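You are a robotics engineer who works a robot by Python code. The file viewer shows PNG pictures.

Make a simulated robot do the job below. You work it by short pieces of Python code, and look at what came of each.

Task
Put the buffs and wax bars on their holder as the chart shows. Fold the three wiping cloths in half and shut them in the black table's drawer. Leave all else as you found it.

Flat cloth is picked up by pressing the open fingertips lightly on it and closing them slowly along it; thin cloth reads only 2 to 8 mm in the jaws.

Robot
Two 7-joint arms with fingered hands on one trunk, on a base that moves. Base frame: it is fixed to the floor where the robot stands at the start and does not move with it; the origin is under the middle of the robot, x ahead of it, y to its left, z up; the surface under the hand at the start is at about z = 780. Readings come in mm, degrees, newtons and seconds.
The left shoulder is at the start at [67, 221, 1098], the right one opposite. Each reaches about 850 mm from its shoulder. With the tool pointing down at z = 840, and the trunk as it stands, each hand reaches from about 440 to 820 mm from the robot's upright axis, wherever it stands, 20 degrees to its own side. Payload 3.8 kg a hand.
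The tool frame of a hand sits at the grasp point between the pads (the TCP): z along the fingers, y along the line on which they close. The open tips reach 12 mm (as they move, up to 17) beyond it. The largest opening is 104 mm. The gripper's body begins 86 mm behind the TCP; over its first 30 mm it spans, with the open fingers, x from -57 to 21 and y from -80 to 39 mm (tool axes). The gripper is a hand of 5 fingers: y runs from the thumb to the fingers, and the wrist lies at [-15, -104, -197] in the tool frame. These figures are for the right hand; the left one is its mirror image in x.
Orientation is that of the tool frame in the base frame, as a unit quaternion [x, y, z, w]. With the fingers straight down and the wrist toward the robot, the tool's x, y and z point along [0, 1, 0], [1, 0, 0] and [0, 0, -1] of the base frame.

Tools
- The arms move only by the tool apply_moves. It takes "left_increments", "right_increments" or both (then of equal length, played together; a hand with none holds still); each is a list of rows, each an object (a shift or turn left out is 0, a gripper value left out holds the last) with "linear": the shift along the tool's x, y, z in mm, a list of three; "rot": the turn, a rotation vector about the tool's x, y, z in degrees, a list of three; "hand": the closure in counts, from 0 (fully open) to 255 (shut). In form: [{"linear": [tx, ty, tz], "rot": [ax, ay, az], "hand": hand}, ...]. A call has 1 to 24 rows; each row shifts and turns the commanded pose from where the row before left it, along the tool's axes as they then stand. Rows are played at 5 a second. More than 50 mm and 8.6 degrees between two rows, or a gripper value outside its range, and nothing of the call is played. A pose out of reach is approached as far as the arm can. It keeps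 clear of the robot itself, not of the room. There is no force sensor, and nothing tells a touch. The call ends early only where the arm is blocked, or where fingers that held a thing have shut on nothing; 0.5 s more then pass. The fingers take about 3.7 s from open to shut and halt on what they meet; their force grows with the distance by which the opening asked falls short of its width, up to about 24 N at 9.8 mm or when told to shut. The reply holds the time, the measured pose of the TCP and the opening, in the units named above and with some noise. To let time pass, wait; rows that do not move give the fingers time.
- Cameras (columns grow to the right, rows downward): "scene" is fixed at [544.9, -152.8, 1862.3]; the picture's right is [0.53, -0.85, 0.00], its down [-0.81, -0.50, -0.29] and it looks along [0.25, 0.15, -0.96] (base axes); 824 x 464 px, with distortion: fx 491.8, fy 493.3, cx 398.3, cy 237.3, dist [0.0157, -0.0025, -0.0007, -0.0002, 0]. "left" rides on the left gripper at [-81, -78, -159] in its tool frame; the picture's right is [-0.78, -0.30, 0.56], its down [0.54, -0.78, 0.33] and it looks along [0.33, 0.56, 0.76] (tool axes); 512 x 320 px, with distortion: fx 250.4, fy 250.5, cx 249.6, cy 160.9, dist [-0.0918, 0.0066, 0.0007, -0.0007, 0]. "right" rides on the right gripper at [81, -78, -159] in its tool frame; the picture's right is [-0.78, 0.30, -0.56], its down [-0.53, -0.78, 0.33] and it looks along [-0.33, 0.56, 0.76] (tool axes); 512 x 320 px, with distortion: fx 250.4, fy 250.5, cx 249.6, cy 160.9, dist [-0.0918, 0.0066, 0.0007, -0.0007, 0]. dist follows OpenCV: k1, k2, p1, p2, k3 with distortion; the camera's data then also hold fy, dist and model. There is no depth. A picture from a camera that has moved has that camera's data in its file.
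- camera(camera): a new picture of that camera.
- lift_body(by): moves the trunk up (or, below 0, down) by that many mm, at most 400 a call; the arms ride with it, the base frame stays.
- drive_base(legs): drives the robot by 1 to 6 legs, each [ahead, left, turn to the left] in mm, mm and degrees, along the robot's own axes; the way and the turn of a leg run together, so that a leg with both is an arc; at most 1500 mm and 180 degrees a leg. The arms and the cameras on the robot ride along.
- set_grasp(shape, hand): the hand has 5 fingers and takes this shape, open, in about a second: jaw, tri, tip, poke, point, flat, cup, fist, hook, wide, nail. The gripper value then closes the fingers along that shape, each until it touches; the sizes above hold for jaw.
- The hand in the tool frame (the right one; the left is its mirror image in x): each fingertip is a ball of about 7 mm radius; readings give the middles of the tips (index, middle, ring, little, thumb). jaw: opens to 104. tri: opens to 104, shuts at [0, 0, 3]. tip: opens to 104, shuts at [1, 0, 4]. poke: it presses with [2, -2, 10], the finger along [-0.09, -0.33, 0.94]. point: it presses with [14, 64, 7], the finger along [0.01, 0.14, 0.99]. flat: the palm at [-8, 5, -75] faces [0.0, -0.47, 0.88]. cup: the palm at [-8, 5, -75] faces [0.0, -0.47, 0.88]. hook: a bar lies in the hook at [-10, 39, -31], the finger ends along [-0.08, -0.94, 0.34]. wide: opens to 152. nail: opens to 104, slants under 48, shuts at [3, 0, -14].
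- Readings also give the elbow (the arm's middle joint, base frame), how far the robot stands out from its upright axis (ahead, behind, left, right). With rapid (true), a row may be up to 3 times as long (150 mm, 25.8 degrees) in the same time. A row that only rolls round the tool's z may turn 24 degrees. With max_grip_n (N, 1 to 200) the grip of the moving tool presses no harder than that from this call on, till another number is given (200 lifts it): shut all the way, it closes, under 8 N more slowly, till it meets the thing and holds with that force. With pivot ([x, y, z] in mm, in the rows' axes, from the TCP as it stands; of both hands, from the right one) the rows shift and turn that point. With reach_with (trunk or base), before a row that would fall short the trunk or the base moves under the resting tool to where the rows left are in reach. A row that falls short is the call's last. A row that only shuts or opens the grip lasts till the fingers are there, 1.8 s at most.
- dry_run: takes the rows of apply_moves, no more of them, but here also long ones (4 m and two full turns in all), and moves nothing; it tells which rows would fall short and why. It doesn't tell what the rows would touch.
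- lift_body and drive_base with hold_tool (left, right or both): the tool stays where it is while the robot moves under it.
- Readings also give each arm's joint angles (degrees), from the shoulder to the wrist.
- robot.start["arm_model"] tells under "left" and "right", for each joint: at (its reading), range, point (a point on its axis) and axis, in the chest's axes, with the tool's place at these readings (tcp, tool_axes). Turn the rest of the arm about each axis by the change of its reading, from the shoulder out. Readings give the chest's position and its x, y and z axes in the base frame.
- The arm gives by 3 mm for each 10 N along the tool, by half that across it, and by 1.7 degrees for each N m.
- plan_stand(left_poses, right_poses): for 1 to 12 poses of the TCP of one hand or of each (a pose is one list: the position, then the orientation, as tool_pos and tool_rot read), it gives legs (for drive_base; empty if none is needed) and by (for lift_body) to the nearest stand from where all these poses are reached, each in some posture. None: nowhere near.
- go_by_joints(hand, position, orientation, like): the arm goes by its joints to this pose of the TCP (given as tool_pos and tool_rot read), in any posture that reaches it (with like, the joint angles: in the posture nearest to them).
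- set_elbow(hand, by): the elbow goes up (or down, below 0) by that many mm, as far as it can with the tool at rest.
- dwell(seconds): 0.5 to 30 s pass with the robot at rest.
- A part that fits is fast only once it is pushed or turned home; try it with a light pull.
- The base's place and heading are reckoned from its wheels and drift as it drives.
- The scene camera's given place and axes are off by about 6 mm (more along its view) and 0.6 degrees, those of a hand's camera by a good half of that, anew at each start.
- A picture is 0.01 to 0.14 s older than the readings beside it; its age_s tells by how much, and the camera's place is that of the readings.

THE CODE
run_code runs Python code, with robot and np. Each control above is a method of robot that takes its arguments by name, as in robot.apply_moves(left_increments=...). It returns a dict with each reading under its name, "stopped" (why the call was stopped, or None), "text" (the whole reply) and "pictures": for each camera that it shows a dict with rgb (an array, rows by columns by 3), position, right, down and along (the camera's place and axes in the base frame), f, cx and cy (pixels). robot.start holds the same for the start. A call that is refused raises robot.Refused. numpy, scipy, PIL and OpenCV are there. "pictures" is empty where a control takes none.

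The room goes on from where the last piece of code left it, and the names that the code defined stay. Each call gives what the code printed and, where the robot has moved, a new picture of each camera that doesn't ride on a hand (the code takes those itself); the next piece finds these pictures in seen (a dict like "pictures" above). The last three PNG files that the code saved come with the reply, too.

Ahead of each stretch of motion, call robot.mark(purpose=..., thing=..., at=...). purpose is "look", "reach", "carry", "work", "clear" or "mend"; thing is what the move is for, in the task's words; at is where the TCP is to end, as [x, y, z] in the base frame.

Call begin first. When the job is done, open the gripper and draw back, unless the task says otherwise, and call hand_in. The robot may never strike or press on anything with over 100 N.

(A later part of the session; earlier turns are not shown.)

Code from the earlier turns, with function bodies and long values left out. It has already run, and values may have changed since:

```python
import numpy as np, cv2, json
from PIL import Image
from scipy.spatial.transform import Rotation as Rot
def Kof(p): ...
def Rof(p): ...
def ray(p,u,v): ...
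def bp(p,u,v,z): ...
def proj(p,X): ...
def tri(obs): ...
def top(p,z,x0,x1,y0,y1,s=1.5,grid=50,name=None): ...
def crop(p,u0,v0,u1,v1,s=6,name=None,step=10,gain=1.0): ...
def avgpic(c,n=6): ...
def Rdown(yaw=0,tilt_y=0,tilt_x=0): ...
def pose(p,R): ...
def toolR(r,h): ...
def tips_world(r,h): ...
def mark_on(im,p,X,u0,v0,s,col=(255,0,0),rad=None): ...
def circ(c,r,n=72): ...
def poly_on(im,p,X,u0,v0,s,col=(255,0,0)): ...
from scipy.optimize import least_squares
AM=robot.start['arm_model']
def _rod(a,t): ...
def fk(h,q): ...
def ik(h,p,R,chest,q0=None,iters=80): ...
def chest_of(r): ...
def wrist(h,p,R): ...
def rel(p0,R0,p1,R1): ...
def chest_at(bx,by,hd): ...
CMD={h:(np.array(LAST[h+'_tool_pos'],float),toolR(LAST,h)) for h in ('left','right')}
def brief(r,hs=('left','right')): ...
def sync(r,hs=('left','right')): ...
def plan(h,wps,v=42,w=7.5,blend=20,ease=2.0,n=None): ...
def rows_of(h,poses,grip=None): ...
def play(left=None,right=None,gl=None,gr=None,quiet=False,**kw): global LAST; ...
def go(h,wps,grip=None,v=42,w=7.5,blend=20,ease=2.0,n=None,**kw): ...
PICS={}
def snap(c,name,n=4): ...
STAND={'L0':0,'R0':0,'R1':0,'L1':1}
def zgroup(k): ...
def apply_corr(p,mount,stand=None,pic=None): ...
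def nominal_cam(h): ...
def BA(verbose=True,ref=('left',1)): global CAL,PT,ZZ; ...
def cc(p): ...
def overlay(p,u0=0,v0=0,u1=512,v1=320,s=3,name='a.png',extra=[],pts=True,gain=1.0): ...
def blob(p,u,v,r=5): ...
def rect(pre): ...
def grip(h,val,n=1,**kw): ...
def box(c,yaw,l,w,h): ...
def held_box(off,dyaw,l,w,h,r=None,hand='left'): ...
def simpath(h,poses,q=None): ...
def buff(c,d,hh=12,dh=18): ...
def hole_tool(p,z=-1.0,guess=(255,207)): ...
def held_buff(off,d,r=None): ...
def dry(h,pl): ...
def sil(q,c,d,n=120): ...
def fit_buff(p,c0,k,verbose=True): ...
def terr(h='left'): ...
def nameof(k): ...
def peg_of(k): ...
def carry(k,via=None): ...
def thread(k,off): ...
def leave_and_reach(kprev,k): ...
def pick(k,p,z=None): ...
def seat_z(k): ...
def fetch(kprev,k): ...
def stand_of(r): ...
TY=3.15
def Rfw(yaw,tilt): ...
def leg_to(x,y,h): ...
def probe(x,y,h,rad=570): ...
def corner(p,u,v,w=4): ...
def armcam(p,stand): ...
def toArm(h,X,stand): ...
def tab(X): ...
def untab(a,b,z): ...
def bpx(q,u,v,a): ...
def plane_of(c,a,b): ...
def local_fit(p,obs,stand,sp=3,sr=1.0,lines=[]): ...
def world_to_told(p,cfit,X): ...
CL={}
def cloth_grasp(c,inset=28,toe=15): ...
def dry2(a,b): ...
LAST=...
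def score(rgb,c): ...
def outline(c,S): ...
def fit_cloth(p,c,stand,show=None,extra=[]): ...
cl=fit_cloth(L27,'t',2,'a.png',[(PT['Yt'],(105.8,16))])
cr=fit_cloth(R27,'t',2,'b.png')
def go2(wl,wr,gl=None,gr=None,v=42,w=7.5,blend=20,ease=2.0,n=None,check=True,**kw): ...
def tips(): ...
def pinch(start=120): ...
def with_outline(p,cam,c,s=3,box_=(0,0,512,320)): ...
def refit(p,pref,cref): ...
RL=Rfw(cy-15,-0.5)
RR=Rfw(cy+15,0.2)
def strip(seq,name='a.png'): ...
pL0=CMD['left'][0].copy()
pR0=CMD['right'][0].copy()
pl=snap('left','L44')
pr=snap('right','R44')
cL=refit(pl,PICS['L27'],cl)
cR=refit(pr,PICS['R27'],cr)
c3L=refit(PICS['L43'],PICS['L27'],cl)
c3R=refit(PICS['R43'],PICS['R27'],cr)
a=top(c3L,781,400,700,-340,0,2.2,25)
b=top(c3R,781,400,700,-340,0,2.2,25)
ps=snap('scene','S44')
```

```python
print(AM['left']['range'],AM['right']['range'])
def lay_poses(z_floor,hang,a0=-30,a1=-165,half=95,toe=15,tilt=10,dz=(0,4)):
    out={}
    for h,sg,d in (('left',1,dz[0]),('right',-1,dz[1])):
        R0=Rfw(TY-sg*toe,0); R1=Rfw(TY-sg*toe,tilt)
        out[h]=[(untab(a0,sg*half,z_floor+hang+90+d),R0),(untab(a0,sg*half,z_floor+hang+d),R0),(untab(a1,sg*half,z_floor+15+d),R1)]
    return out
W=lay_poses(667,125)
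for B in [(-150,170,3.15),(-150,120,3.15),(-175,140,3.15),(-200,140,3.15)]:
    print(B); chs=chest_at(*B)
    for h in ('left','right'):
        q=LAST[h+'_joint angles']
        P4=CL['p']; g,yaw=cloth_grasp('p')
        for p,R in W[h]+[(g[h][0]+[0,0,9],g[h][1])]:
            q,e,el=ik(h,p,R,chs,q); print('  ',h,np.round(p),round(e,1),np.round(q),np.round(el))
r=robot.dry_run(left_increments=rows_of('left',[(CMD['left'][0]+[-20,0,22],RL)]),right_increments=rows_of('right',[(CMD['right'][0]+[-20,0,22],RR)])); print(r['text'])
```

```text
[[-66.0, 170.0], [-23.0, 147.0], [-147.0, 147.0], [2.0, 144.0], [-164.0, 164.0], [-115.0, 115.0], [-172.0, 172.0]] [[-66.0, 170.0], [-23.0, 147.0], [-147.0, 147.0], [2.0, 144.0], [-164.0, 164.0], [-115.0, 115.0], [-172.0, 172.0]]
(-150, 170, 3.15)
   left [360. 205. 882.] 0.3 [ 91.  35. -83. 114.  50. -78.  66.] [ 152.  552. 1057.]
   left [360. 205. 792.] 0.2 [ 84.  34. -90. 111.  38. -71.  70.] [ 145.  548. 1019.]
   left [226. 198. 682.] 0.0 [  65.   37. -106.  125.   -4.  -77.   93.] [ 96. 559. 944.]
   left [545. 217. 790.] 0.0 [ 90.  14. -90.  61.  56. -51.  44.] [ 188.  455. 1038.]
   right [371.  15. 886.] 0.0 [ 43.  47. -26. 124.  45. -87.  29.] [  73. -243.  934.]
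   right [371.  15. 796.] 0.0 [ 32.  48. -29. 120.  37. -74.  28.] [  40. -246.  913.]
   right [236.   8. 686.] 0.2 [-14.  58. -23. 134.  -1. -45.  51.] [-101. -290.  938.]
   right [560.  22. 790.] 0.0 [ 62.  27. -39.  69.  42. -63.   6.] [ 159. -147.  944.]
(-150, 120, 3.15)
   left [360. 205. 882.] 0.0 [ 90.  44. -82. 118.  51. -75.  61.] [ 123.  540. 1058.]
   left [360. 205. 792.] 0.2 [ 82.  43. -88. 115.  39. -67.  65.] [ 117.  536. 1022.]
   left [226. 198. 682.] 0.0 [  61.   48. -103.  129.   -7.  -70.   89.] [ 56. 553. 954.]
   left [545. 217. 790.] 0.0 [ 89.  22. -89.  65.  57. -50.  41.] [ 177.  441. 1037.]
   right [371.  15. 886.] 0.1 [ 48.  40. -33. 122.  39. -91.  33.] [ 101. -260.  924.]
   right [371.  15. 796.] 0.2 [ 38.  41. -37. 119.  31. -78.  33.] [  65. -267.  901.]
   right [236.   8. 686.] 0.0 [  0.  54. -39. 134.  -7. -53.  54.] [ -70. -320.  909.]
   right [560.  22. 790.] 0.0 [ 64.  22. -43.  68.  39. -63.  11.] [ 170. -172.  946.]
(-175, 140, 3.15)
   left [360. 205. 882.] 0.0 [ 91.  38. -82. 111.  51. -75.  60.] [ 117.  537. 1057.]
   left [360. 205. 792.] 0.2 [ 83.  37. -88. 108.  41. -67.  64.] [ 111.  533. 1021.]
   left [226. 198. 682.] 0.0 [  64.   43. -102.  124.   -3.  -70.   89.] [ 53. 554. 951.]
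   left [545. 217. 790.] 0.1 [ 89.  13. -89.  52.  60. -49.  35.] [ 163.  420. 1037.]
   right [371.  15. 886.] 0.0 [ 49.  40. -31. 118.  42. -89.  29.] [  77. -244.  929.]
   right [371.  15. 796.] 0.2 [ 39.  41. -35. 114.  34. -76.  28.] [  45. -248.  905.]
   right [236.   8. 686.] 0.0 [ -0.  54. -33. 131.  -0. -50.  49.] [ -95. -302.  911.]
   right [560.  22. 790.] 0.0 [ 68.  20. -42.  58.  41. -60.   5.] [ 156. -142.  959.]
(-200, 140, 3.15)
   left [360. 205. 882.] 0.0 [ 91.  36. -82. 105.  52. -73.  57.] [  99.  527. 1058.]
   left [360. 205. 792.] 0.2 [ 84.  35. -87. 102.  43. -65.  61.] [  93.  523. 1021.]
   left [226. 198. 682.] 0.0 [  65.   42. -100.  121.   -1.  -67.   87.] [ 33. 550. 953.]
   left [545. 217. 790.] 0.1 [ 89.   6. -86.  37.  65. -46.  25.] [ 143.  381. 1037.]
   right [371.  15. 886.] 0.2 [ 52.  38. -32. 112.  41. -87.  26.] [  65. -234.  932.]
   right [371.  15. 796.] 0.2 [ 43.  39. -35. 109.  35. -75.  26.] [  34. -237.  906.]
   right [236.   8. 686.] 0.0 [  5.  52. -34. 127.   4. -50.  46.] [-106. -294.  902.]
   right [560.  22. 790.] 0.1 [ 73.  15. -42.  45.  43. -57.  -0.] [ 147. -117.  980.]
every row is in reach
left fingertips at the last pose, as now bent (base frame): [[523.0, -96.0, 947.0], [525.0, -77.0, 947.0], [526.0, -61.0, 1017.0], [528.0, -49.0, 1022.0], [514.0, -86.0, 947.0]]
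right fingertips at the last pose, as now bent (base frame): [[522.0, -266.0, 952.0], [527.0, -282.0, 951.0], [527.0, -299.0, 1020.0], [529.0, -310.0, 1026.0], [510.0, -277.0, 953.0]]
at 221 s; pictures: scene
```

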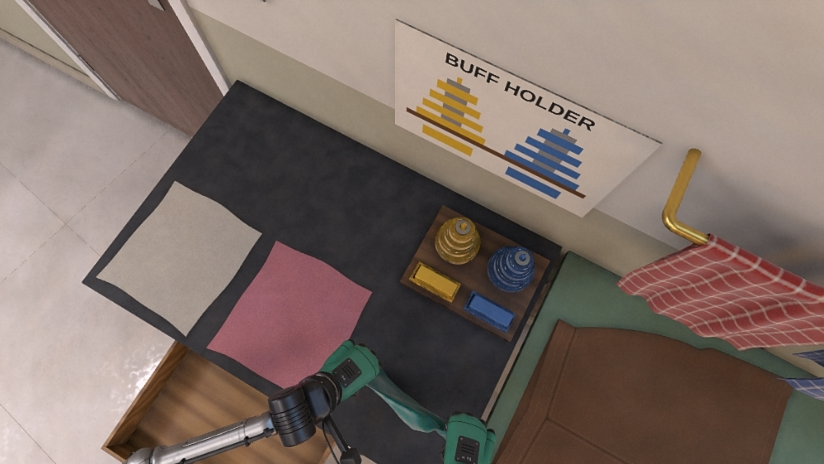

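```python
def pre_drive(p,R,B):
    x0,y0,h0=LAST['robot x, y, heading']; Rz=Rot.from_euler('z',h0-B[2],degrees=True)
    return Rz.apply(np.array(p)-[B[0],B[1],0])+[x0,y0,0],Rz*R
B3=(-175,160,3.15); HALF=96
tl=(untab(-55,HALF,945),Rfw(TY-15,0)); tr=(untab(-55,-HALF,949),Rfw(TY+15,0))
wl=[pre_drive(*tl,B3)]; wr=[pre_drive(*tr,B3)]
print(wl[0][0],wr[0][0],np.linalg.norm(CMD['left'][0]-CMD['right'][0]))
robot.mark(purpose='carry',thing='teal wiping cloth',at=list(untab(-165,HALF,683)))
r=go2([(CMD['left'][0]+[-40,5,17],RL)]+wl,[(CMD['right'][0]+[-40,5,17],RR)]+wr,v=24,ease=3)
if r and not r['stopped']:
    r=robot.drive_base(legs=[leg_to(*B3)]); LAST=r; sync(r); print(r['stopped'],r['robot x, y, heading']); brief(r); tips()
pl=snap('left','L45'); pr=snap('right','R45'); ps=snap('scene','S45')
crop(pl,0,0,512,320,3,'a.png',step=20,gain=1.3); crop(pr,0,0,512,320,3,'b.png',step=20,gain=1.3)
```

```text
[343.2 -64.1 945. ] [ 356.2 -255.6  949. ] 187.25661537045895
t=224.3 stopped=None
 left pos [342.9 -63.8 945.4] err [-0.3  0.3  0.4] rot err [-0.1 -0.1 -0.3] gap 0.0 elbow [125.9, 274.1, 1082.9] q [96.8, 35.6, -77.6, 114.4, 57.8, -82.7, 61.9]
 right pos [ 356.5 -255.1  949.4] err [0.3 0.5 0.4] rot err [ 0.2  0.  -0.1] gap 0.0 elbow [97.0, -513.1, 953.0] q [53.7, 43.9, -25.6, 122.7, 50.0, -96.8, 30.2]
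None [-178.8, 163.1, 4.3]
t=226.7 stopped=None
 left pos [331.6 218.7 944.9] err [0. 0. 0.] rot err [0. 0. 0.] gap 0.0 elbow [115.1, 555.0, 1082.9] q [96.8, 35.5, -77.7, 114.3, 57.6, -82.9, 62.4]
 right pos [345.7  27.6 949.7] err [0. 0. 0.] rot err [0. 0. 0.] gap 0.0 elbow [86.9, -231.0, 953.0] q [53.7, 43.8, -25.6, 122.6, 50.0, -96.8, 30.1]
 L [[-9.8, 2.4, 4.2], [9.2, -1.6, 4.4]] [-1.8, -9.0, 3.9]  R [[8.3, 0.1, 3.6], [-8.9, -0.6, 4.3]] [0.4, -14.9, 2.3]
at 227 s; pictures: scene, a.png, b.png
```

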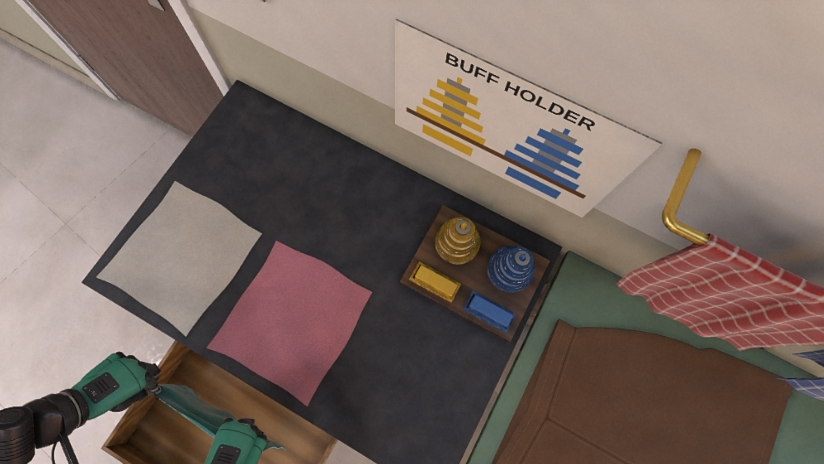

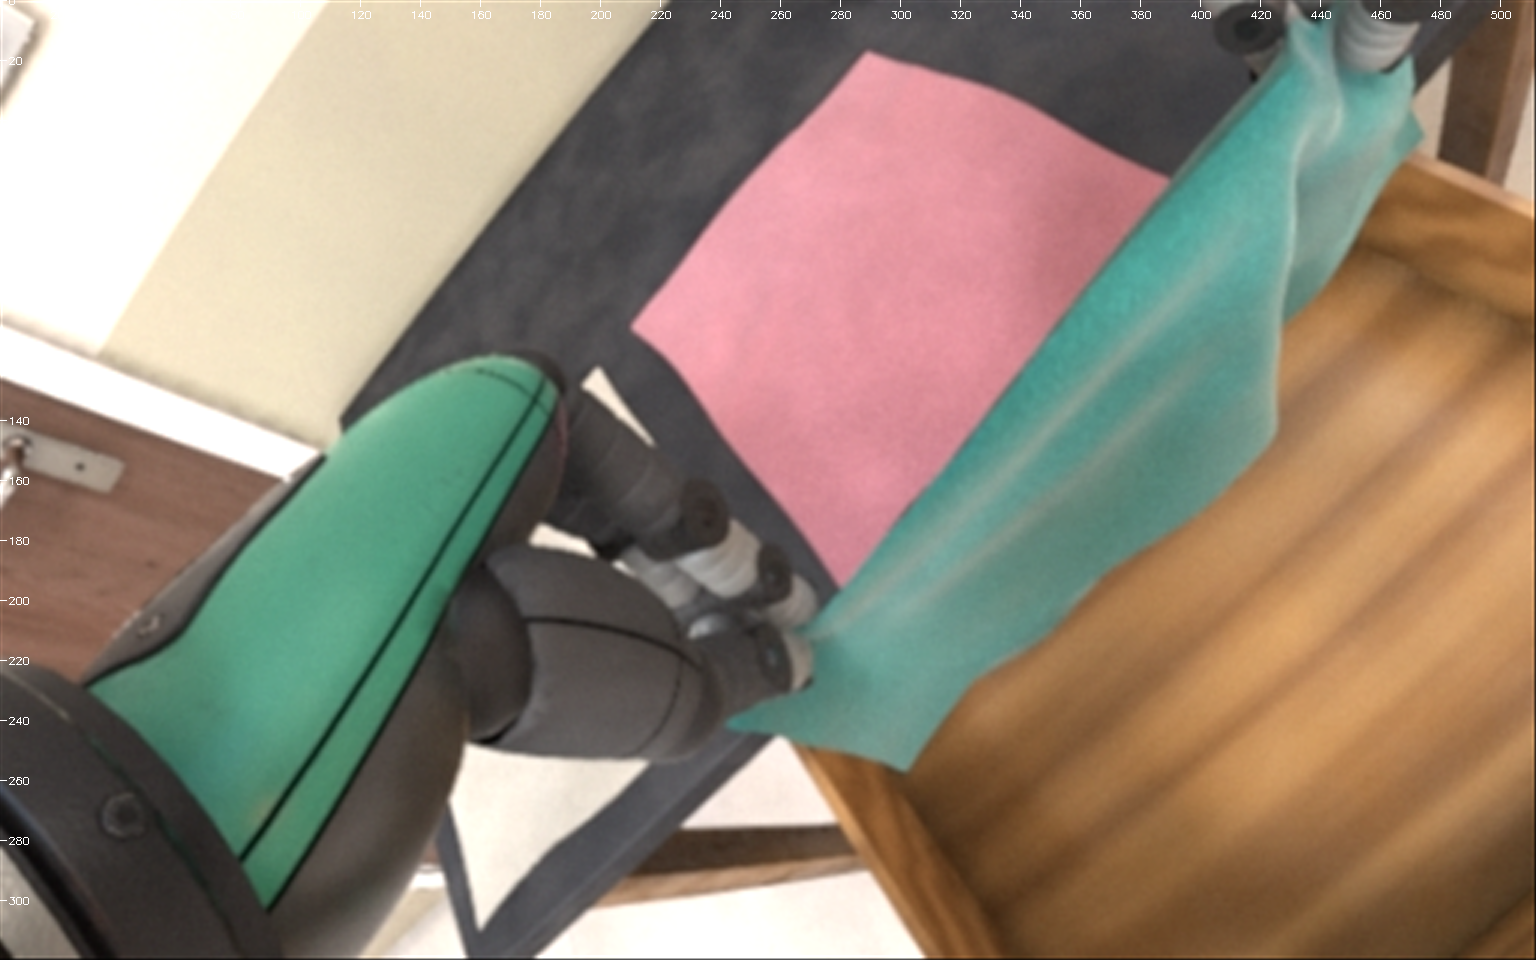

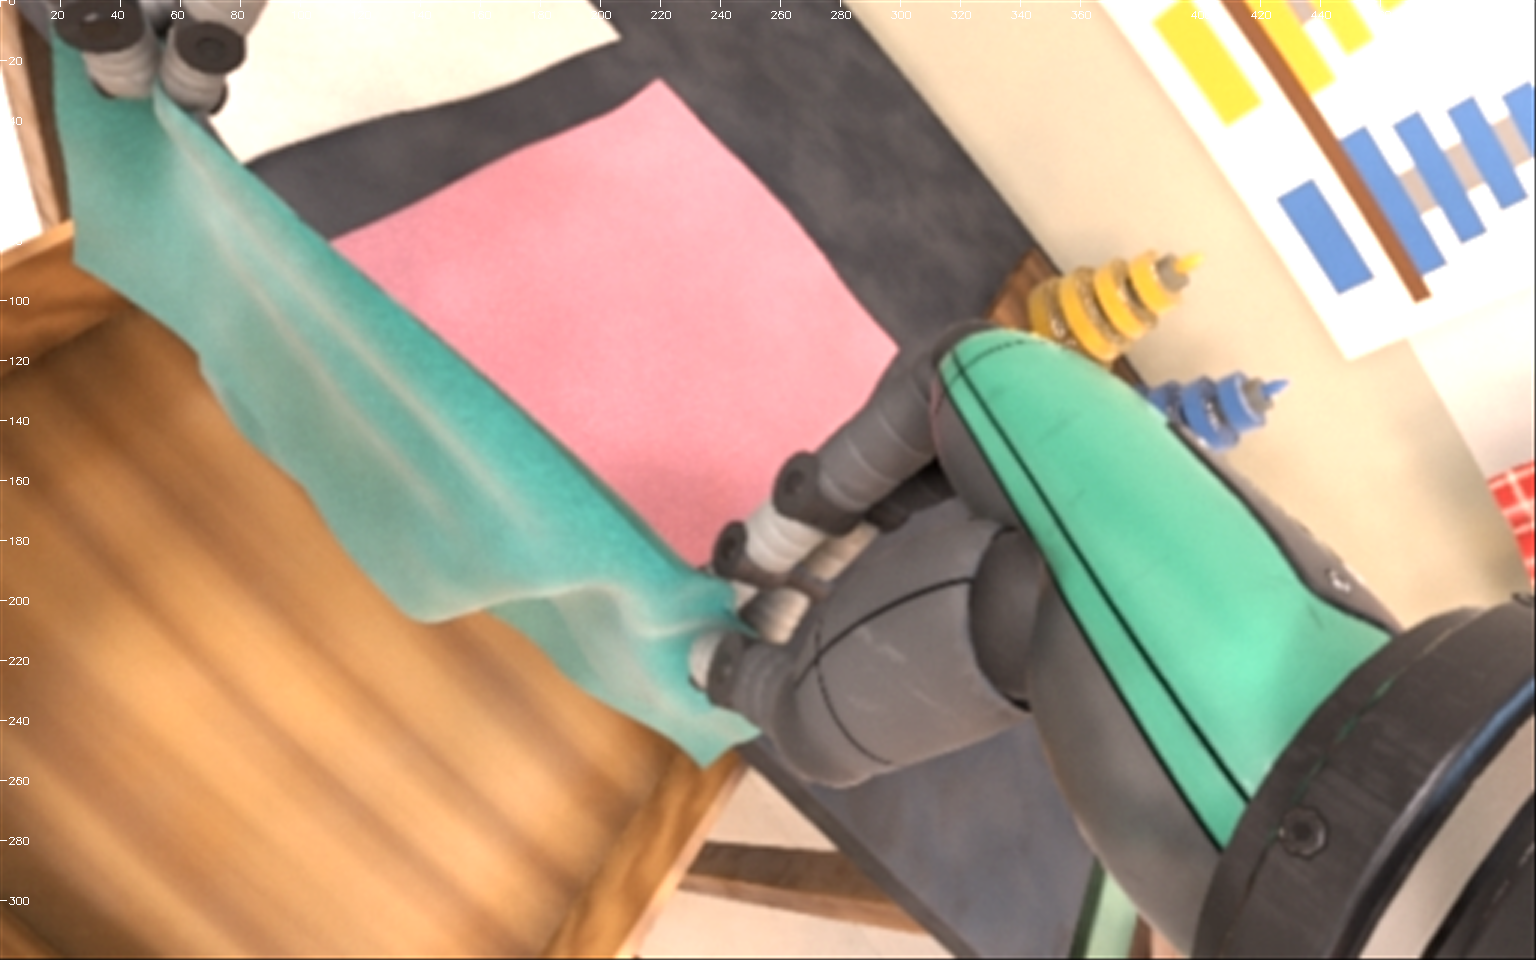

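```python
print(STAND); print(CL['p'],CL['w']); print(list(PT.keys()))
ps=PICS['S45']; crop(ps,90,330,350,464,6,'s.png',gain=1.5)
```

```text
{'L0': 0, 'R0': 0, 'R1': 0, 'L1': 1, 'L2': 1, 'L4': 1, 'L6': 1, 'L20': 2, 'R20': 2, 'L21': 2}
{'FL': array([677.3, 258.3, 780.7]), 'FR': array([696.5,   7.2, 780.7]), 'NL': array([404.7, 239.8, 780.7]), 'NR': array([424.8, -10.5, 780.7])} {'FL': array([666.8, 546.3, 780.7]), 'FR': array([673.8, 294.3, 780.7]), 'NL': array([393.5, 542.1, 780.7]), 'NR': array([401.9, 291.7, 780.7])}
['B1', 'B2', 'B3', 'B4', 'Bb', 'Bt', 'Y1', 'Y2', 'Y3', 'Y4', 'Yb', 'Yt', 'bbFL', 'bbFR', 'bbNL', 'bbNR', 'bdNL', 'bdNR', 'bfFL', 'bfFR', 'bfNL', 'bfNR', 'pFL', 'pFR', 'pNL', 'pNR', 'tFL', 'tFR', 'tNL', 'tNR', 'wFL', 'wFR', 'wNL', 'wNR', 'ybFL', 'ybFR', 'ybNL', 'yfFL', 'yfFR', 'yfNL', 'yfNR']
at 227 s; pictures: s.png
```

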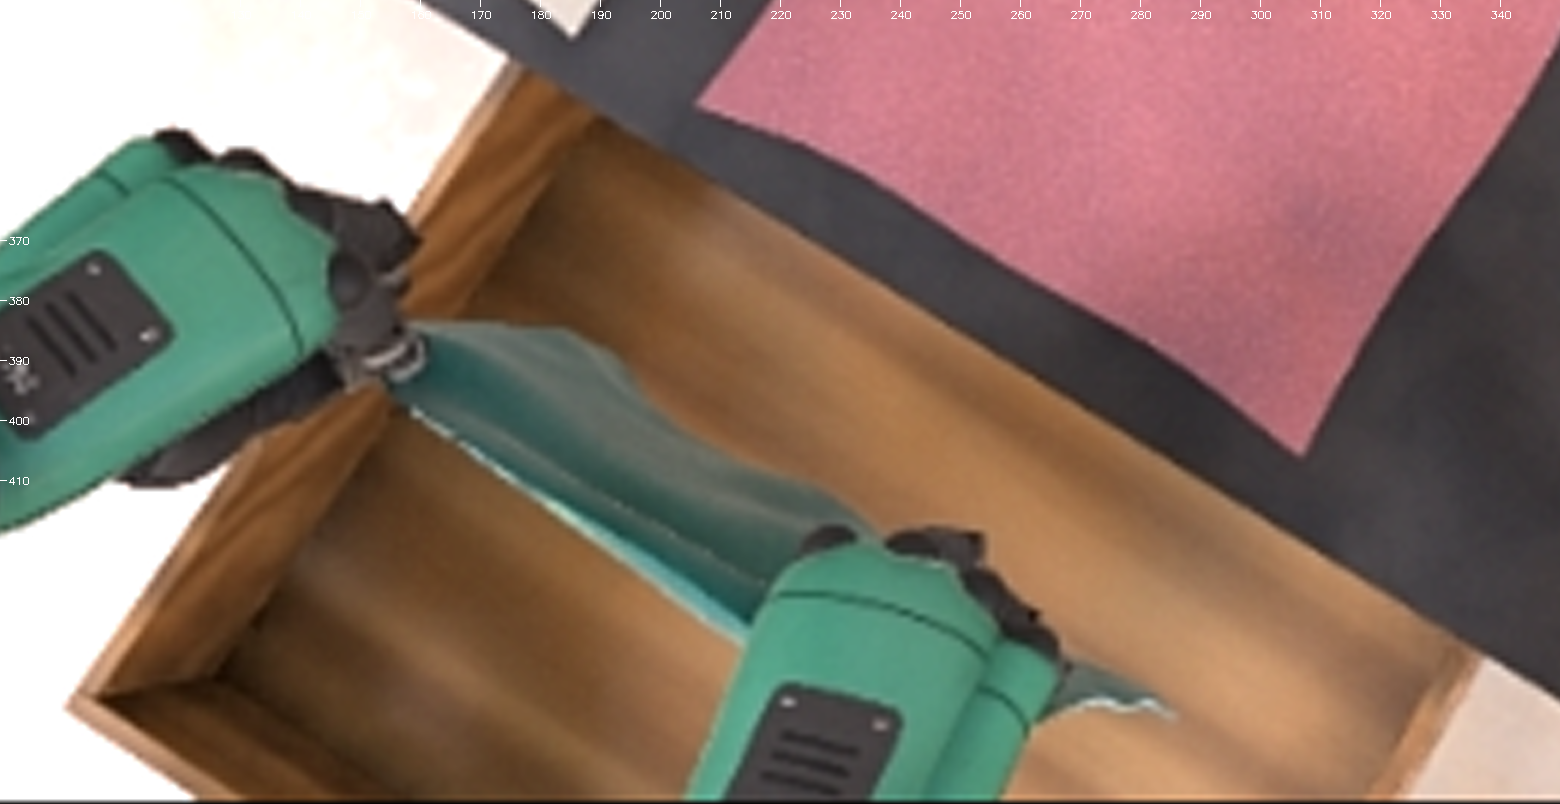

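```python
print({k:np.round(v,2) for k,v in CAL.items() if isinstance(k,tuple)})
def fit_stand(n,obsL,obsR,pL,pR,prev=2):
    for h,p,obs in (('left',pL,obsL),('right',pR,obsR)):
        x0=np.array(CAL.get((h,prev),np.zeros(6)))
        def f(x):
            cam=apply_corr(p,CAL[h],x)
            return np.r_[(x-x0)/np.array([15,15,2,.3,.3,1.5]),((proj(cam,[X for X,uv in obs])-np.array([uv for X,uv in obs]))/0.7).ravel()]
        s=least_squares(f,x0); CAL[(h,n)]=s.x; print(h,np.round(s.x,2),np.round(s.fun[6:]*.7,1))
P_=CL['p'];W_=CL['w']
fit_stand(3,[(P_['FR'],(288.5,17)),(P_['FL'],(210,108.7)),(W_['FR'],(199.3,122))],[(W_['FR'],(207.3,13)),(P_['FL'],(219.7,25.7)),(P_['FR'],(299.7,116.5)),(W_['NR'],(81,54.5))],PICS['L45'],PICS['R45'])
for h in ('left','right'):
    X=untab(-55,0,945); print(h,toArm(h,X,3)-X, toArm(h,untab(-165,0,683),3)-untab(-165,0,683))
cL=armcam(PICS['L45'],3); cR=armcam(PICS['R45'],3); cS=cc(PICS['S45'])
print('NL',tri([(cL,302.5,256.7),(cR,24.5,87.5)]))
print('NR',tri([(cS,286,449.5),(cR,235,256)]))
print('FL?',[np.round(bp(cS,184,384.5,z)) for z in (800,810,820,830)])
def drawer_lines(cam,im,s):
    for pts in ([(-248,199,667),(0,199,667)],[(-248,-201,667),(0,-201,667)],[(-248,199,747),(0,199,747)],[(-248,-201,747),(0,-201,747)],[(-248,-201,747),(-248,199,747)],[(-248,-201,667),(-248,199,667)],[(0,-400,779),(0,450,779)]):
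        X=np.array([untab(*(np.array(pts[0])*(1-t)+np.array(pts[1])*t)) for t in np.linspace(0,1,40)])
        ok=(X-cam['position'])@cam['along']>0.55*np.linalg.norm(X-cam['position'],axis=1)
        for u,v in proj(cam,X[ok]) if ok.any() else []: cv2.circle(im,(int(u*s),int(v*s)),2,(255,0,0),-1)
    return im
Image.fromarray(np.hstack([drawer_lines(cL,crop(cL,0,0,512,320,2,step=40),2),drawer_lines(cR,crop(cR,0,0,512,320,2,step=40),2)])).save('h.png')
```

```text
{('left', 0): array([-1.5,  2.7, -0.1,  0. , -0.1,  0.4]), ('right', 0): array([-1.1,  0.3, -0.1,  0. , -0. ,  0.6]), ('left', 2): array([-0.8,  3.7,  0.1,  0. , -0. , -0.1]), ('right', 2): array([ 1.3,  2.1, -0.9,  0. ,  0. ,  0.1])}
left [-6.9  5.6  0.2  0.1 -0.  -0.7] [ 0.1  0.  -0.2  0.3  0.1 -0.2]
right [-2.5  2.  -1.1 -0.1  0.1 -0.1] [-0.2 -0.1 -0.1  0.5  0.2 -0.2  0.  -0.1]
left [ 6.8 -7.3 -0.1] [ 6.8 -8.8 -0.1]
right [ 2.4 -2.2  0.9] [ 2.8 -2.1  0.7]
NL (array([308.3, 252.7, 820.5]), [0.2814482499597275, 0.2814482499598006])
NR (array([348. , -31.7, 844.9]), [0.4012048287481048, 0.4012048287481133])
FL? [array([326., 223., 800.]), array([328., 219., 810.]), array([330., 216., 820.]), array([333., 212., 830.])]
at 227 s; pictures: none, as the robot has not moved
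```

```python
Image.fromarray(drawer_lines(cL,crop(cL,0,0,512,320,3,step=40),3)).save('a.png'); Image.fromarray(drawer_lines(cR,crop(cR,0,0,512,320,3,step=40),3)).save('b.png')
print(CMD['left'][0],CMD['right'][0])
def fromArm(h,X,stand):
    s=CAL[(h,stand)]; c=np.array([500,100,900.]); return c+Rot.from_rotvec(np.radians(s[3:])).apply(np.array(X,float)-c)+s[:3]
for h in ('left','right'): print(h,fromArm(h,CMD[h][0],3),tab(fromArm(h,CMD[h][0],3)))
print(tab([308.3,252.7,820.5]),tab([348,-31.7,845]),tab([328,219,810]))
```

```text
[331.6 218.7 944.9] [345.7  27.6 949.7]
left [326.1 226.1 945.1] [-63.  117.8 945.1]
right [343.2  29.8 948.9] [-56.7 -79.2 948.9]
[-79.3 145.3 820.5] [ -55.3 -140.9  845. ] [-61.5 110.5 810. ]
at 227 s; pictures: a.png, b.png
```

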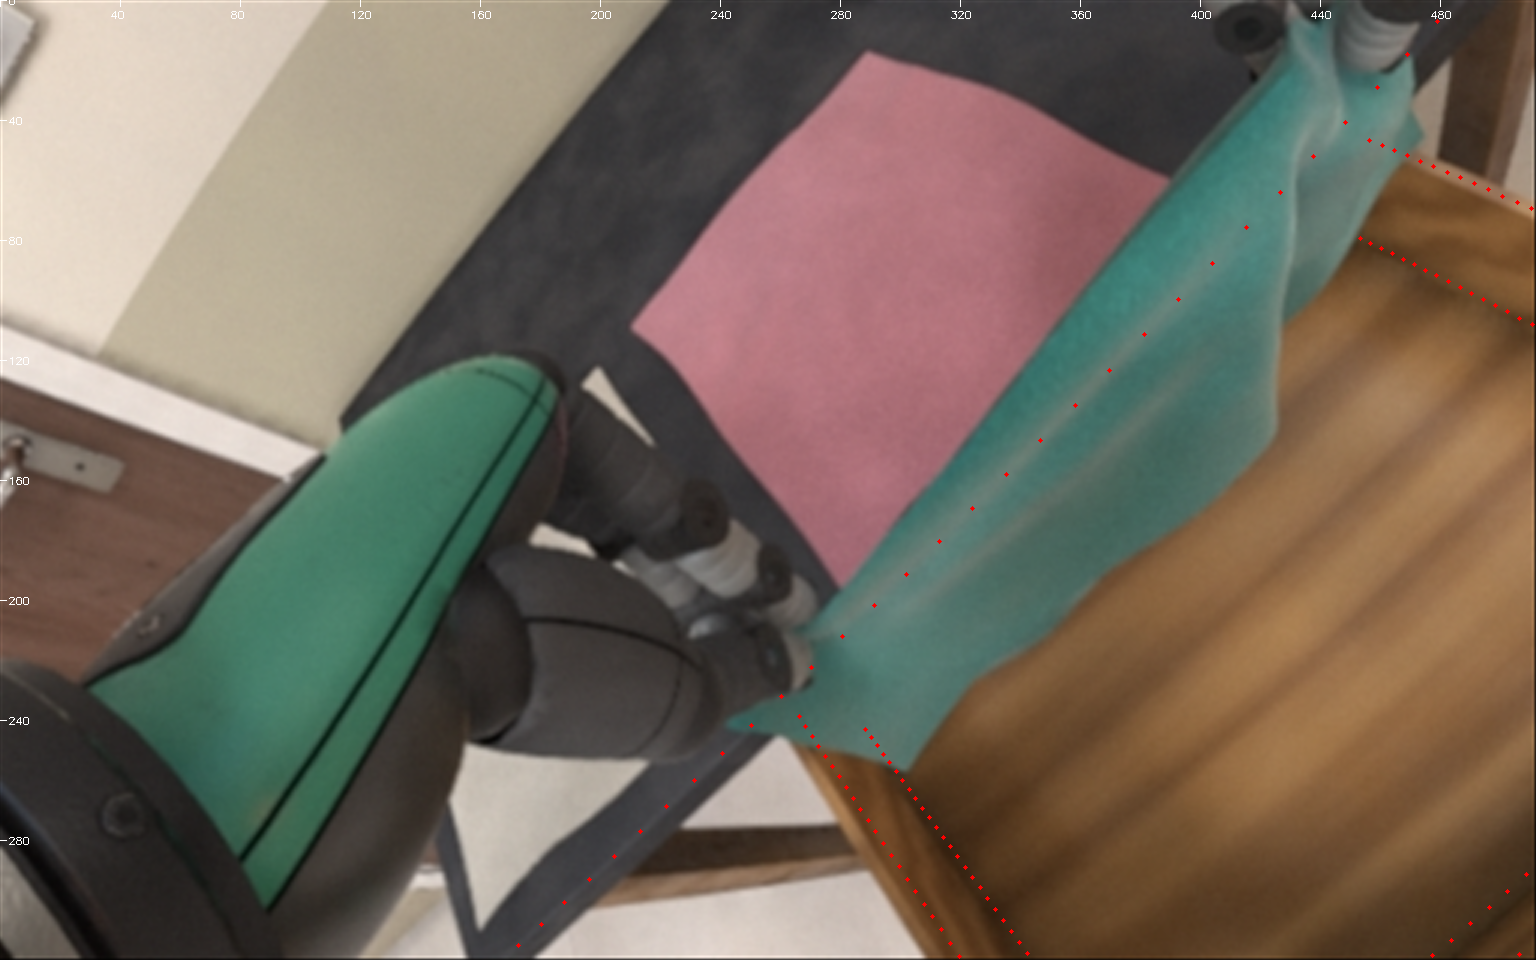

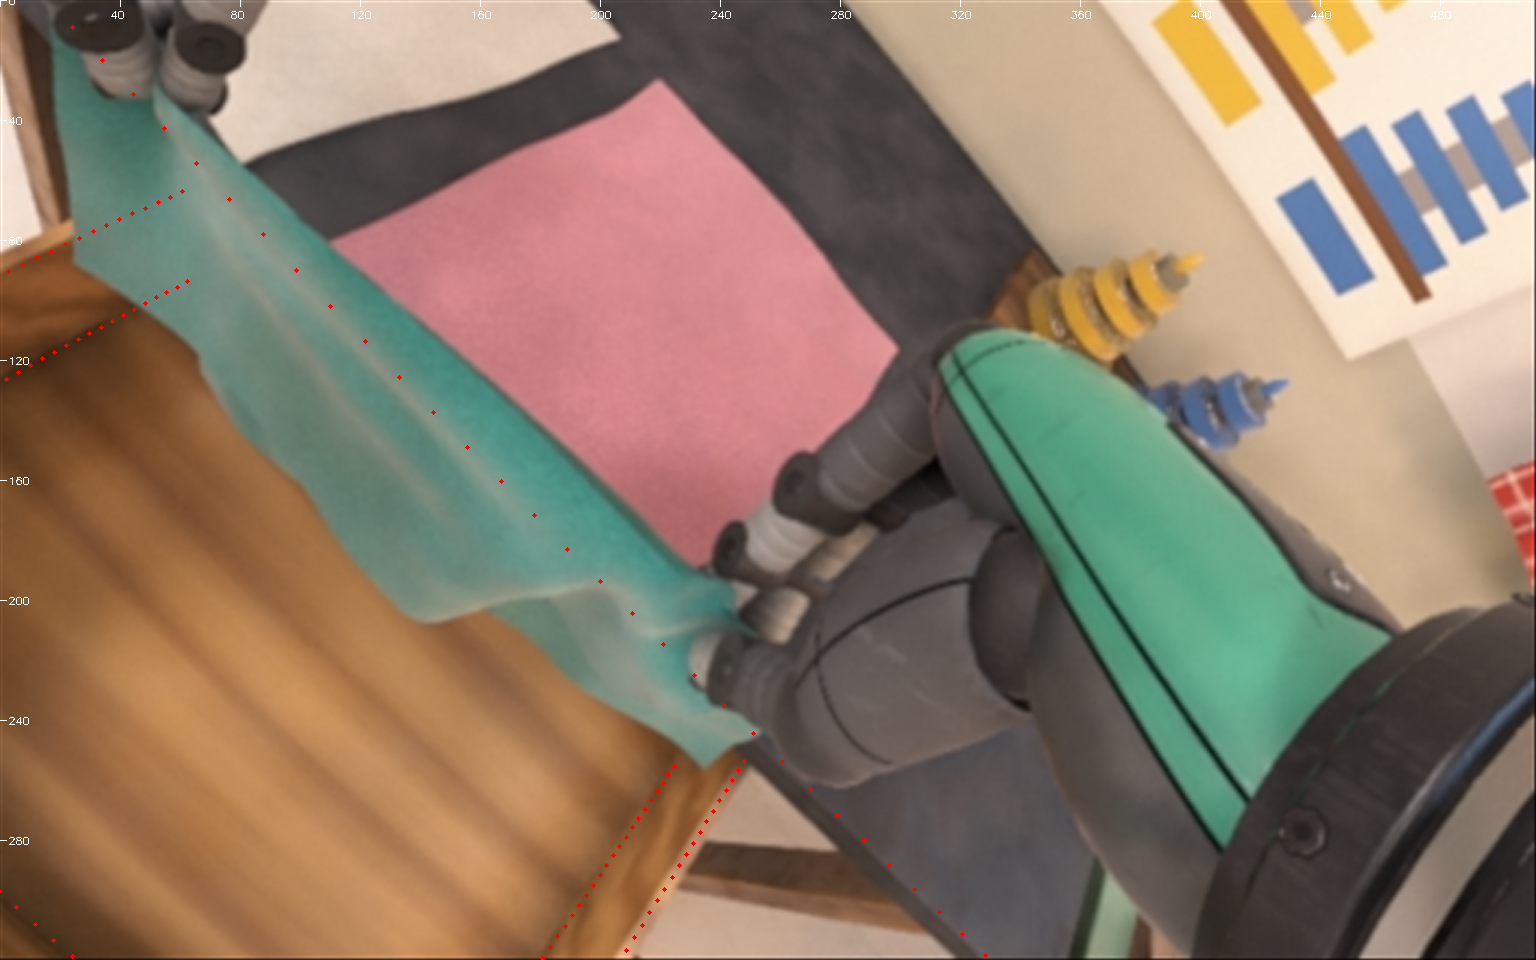

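```python
print(tri([(cL,474,45),(cR,235,256)]),tri([(cL,471,18),(cR,253,244)]),tri([(cL,425,143),(cR,141,207)]))
CUR=3; RLd=Rfw(TY-15+0.7,0); RRd=Rfw(TY+15,0)
def TW(h,a,b,z): return toArm(h,untab(a,b,z),CUR)
bL,bR=114,-82
wl=[(TW('left',-52,bL,880),RLd),(TW('left',-28,bL,810),RLd),(TW('left',-27,bL,783),RLd)]
wr=[(TW('right',-52,bR,882),RRd),(TW('right',-28,bR,812),RRd),(TW('right',-27,bR,785),RRd)]
print([np.round(np.linalg.norm(a[0]-b[0]),1) for a,b in zip(wl,wr)])
r=go2(wl,wr,v=17,ease=3); tips()
pl=snap('left','L46'); pr=snap('right','R46'); ps=snap('scene','S46')
crop(pl,0,0,512,320,3,'a.png',step=20,gain=1.3); crop(pr,0,0,512,320,3,'b.png',step=20,gain=1.3)
```

```text
(array([349.6, -34.2, 839.4]), [0.3593014877338005, 0.3593014877338671]) (array([349.7, -21.3, 889.2]), [2.051791304162175, 2.0517913041619407]) (array([312. ,  78.5, 837.1]), [0.5808890301586294, 0.5808890301584915])
[np.float64(190.7), np.float64(190.8), np.float64(190.7)]
t=230.4 stopped=None
 left pos [367.9 217.  783.6] err [ 0.2 -0.1  0.8] rot err [ 0.2 -0.  -0.1] gap 0.0 elbow [111.8, 539.0, 1017.0] q [83.1, 32.3, -88.5, 102.4, 40.3, -66.0, 63.5]
 right pos [375.2  26.2 786.1] err [-0.6 -0.4  0.2] rot err [0.3 0.2 0.1] gap 0.0 elbow [37.9, -230.1, 908.0] q [37.0, 43.2, -32.3, 112.6, 35.8, -73.2, 26.6]
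 L [[-9.8, 2.4, 4.2], [9.2, -1.6, 4.4]] [-1.8, -9.0, 3.9]  R [[8.3, 0.1, 3.6], [-8.9, -0.6, 4.3]] [0.4, -14.9, 2.3]
at 231 s; pictures: scene, a.png, b.png
```

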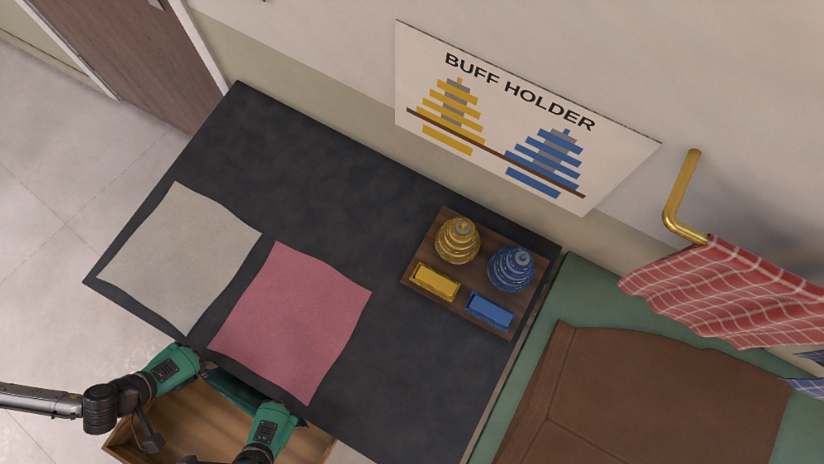

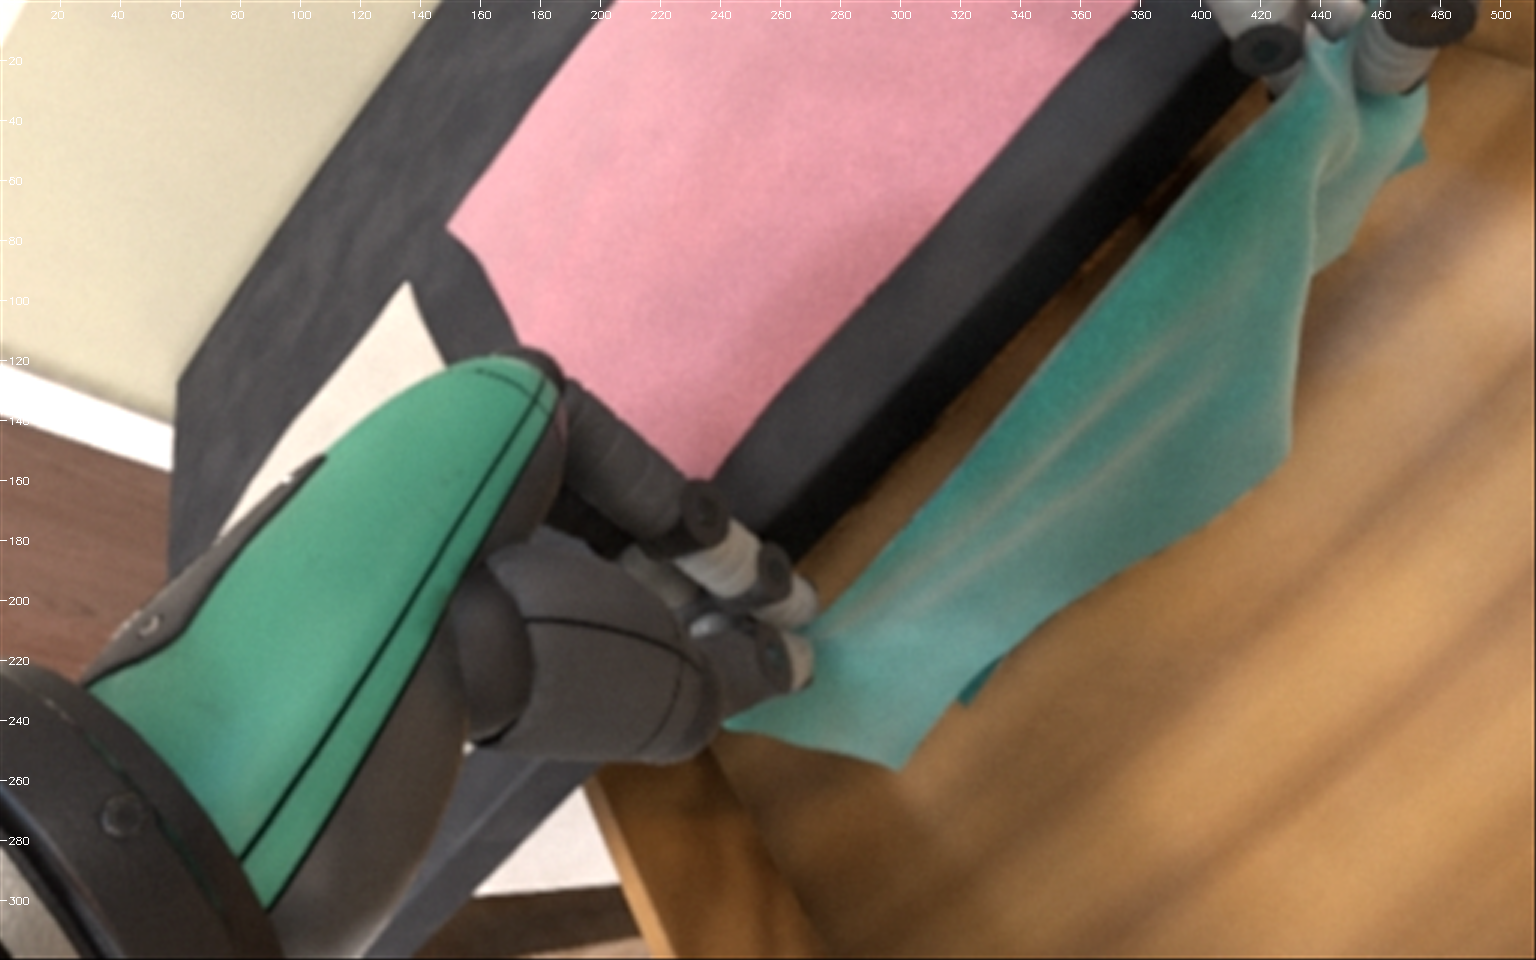

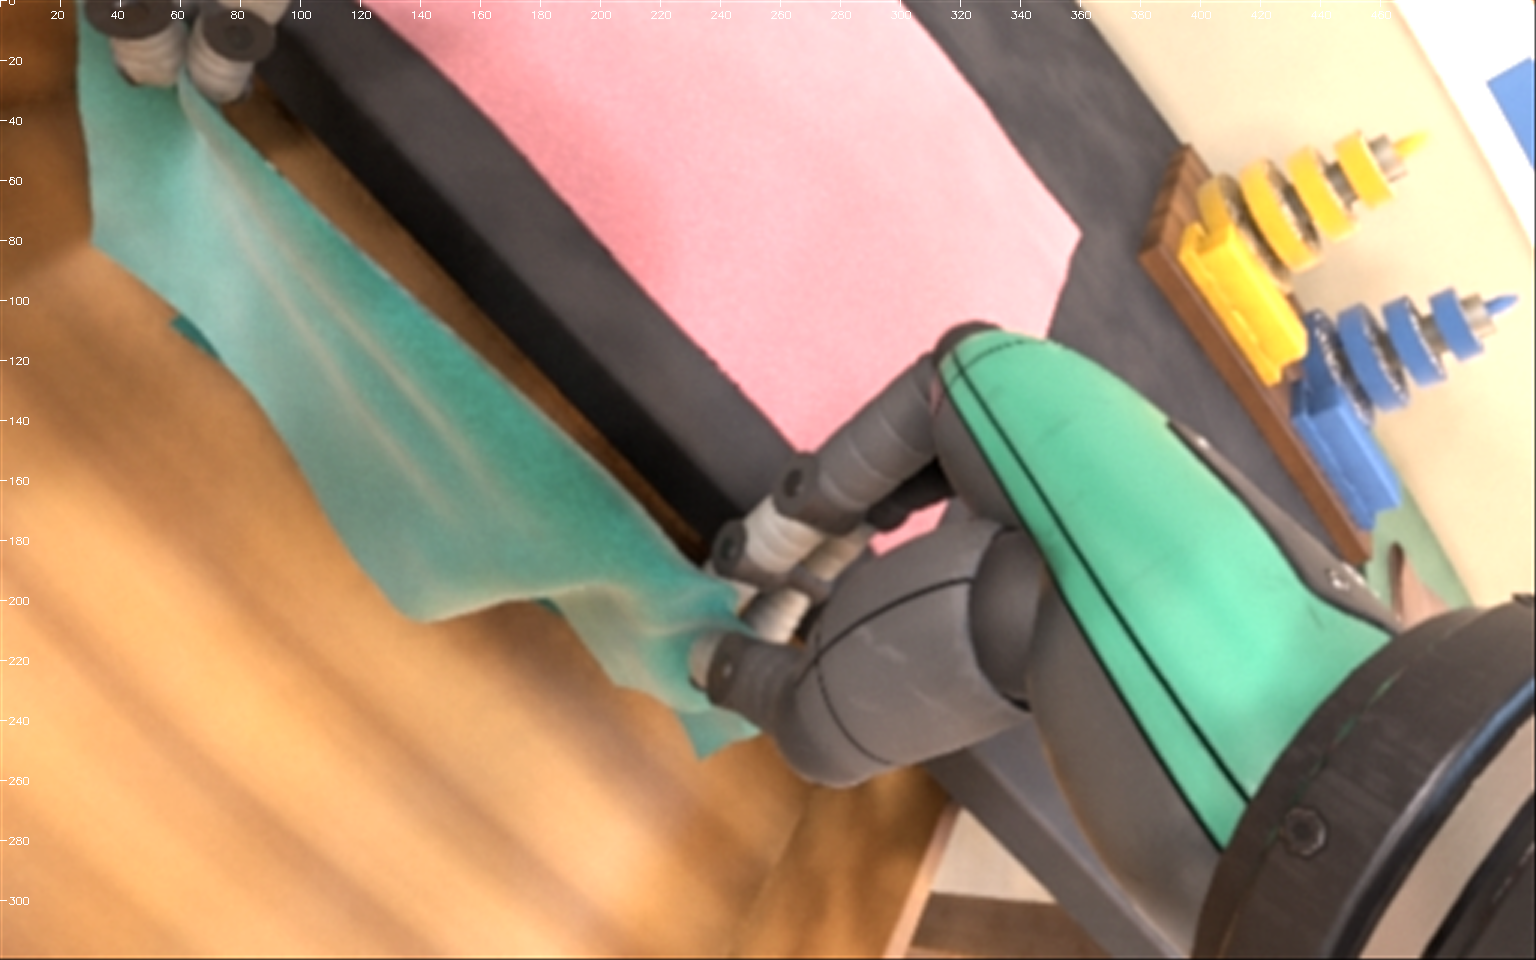

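```python
cL=armcam(PICS['L46'],3); cR=armcam(PICS['R46'],3)
for n,a,b in [('FL',(321.5,234.5),(56.5,107)),('NL',(299,256),(30.5,81.7)),('FR',(475,52.5),(233,252.5)),('NR?',(450,81),(205,228)),('flute',(429,152),(141,206.5))]:
    X,res=tri([(cL,*a),(cR,*b)]); print(n,np.round(tab(X),1),np.round(res,1),' on floor L',np.round(tab(bp(cL,*a,668))),'R',np.round(tab(bp(cR,*b,668))))
for h in ('left','right'): print(h,tab(fromArm(h,CMD[h][0],3)))
# check of the fit at this height
print(proj(cL,[P_['FL'],W_['FR']]),proj(cR,[P_['FR']]))
```

```text
FL [-37.6 110.1 655. ] [0.5 0.5]  on floor L [-42. 108. 668.] R [-41. 104. 668.]
NL [-40.5 144.8 661.5] [0. 0.]  on floor L [-42. 143. 668.] R [-43. 141. 668.]
FR [ -24.7 -140.4  675.4] [1.5 1.5]  on floor L [ -24. -145.  668.] R [ -20. -144.  668.]
NR? [-30.1 -92.9 687.2] [1. 1.]  on floor L [ -24. -104.  668.] R [-22. -98. 668.]
flute [-55.4 -29.2 667.5] [2.6 2.6]  on floor L [-58. -29. 668.] R [-53. -29. 668.]
left [-27. 114. 783.]
right [-27. -82. 785.]
[[148.9  74.1]
 [136.   91.8]] [[360.1  77.5]]
at 231 s; pictures: none, as the robot has not moved
```

```python
wl=[(TW('left',-66,bL,772),RLd),(TW('left',-170,bL,690),RLd),(TW('left',-170,bL,684),RLd)]
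wr=[(TW('right',-66,bR,772),RRd),(TW('right',-170,bR,692),RRd),(TW('right',-170,bR,686),RRd)]
r=go2(wl,wr,v=12,ease=3,blend=10); tips()
pl=snap('left','L47'); pr=snap('right','R47'); ps=snap('scene','S47')
crop(pl,0,0,512,320,3,'a.png',step=20,gain=1.3); crop(pr,0,0,512,320,3,'b.png',step=20,gain=1.3)
```

```text
t=234.5 stopped=None
 left pos [224.8 207.5 684.7] err [-0.2 -0.   0.9] rot err [ 0.2  0.1 -0.3] gap 0.0 elbow [71.0, 557.0, 961.2] q [69.4, 36.8, -99.6, 119.7, 15.5, -71.6, 82.7]
 right pos [232.6  18.  686.1] err [-0.6 -0.7 -0.6] rot err [0.3 0.2 0.1] gap 0.0 elbow [-69.0, -282.8, 920.0] q [6.0, 56.0, -32.4, 130.0, 16.3, -58.5, 43.2]
 L [[-9.8, 2.4, 4.2], [9.2, -1.6, 4.4]] [-1.8, -9.0, 3.9]  R [[8.3, 0.1, 3.6], [-8.9, -0.6, 4.3]] [0.4, -14.9, 2.3]
at 235 s; pictures: scene, a.png, b.png
```

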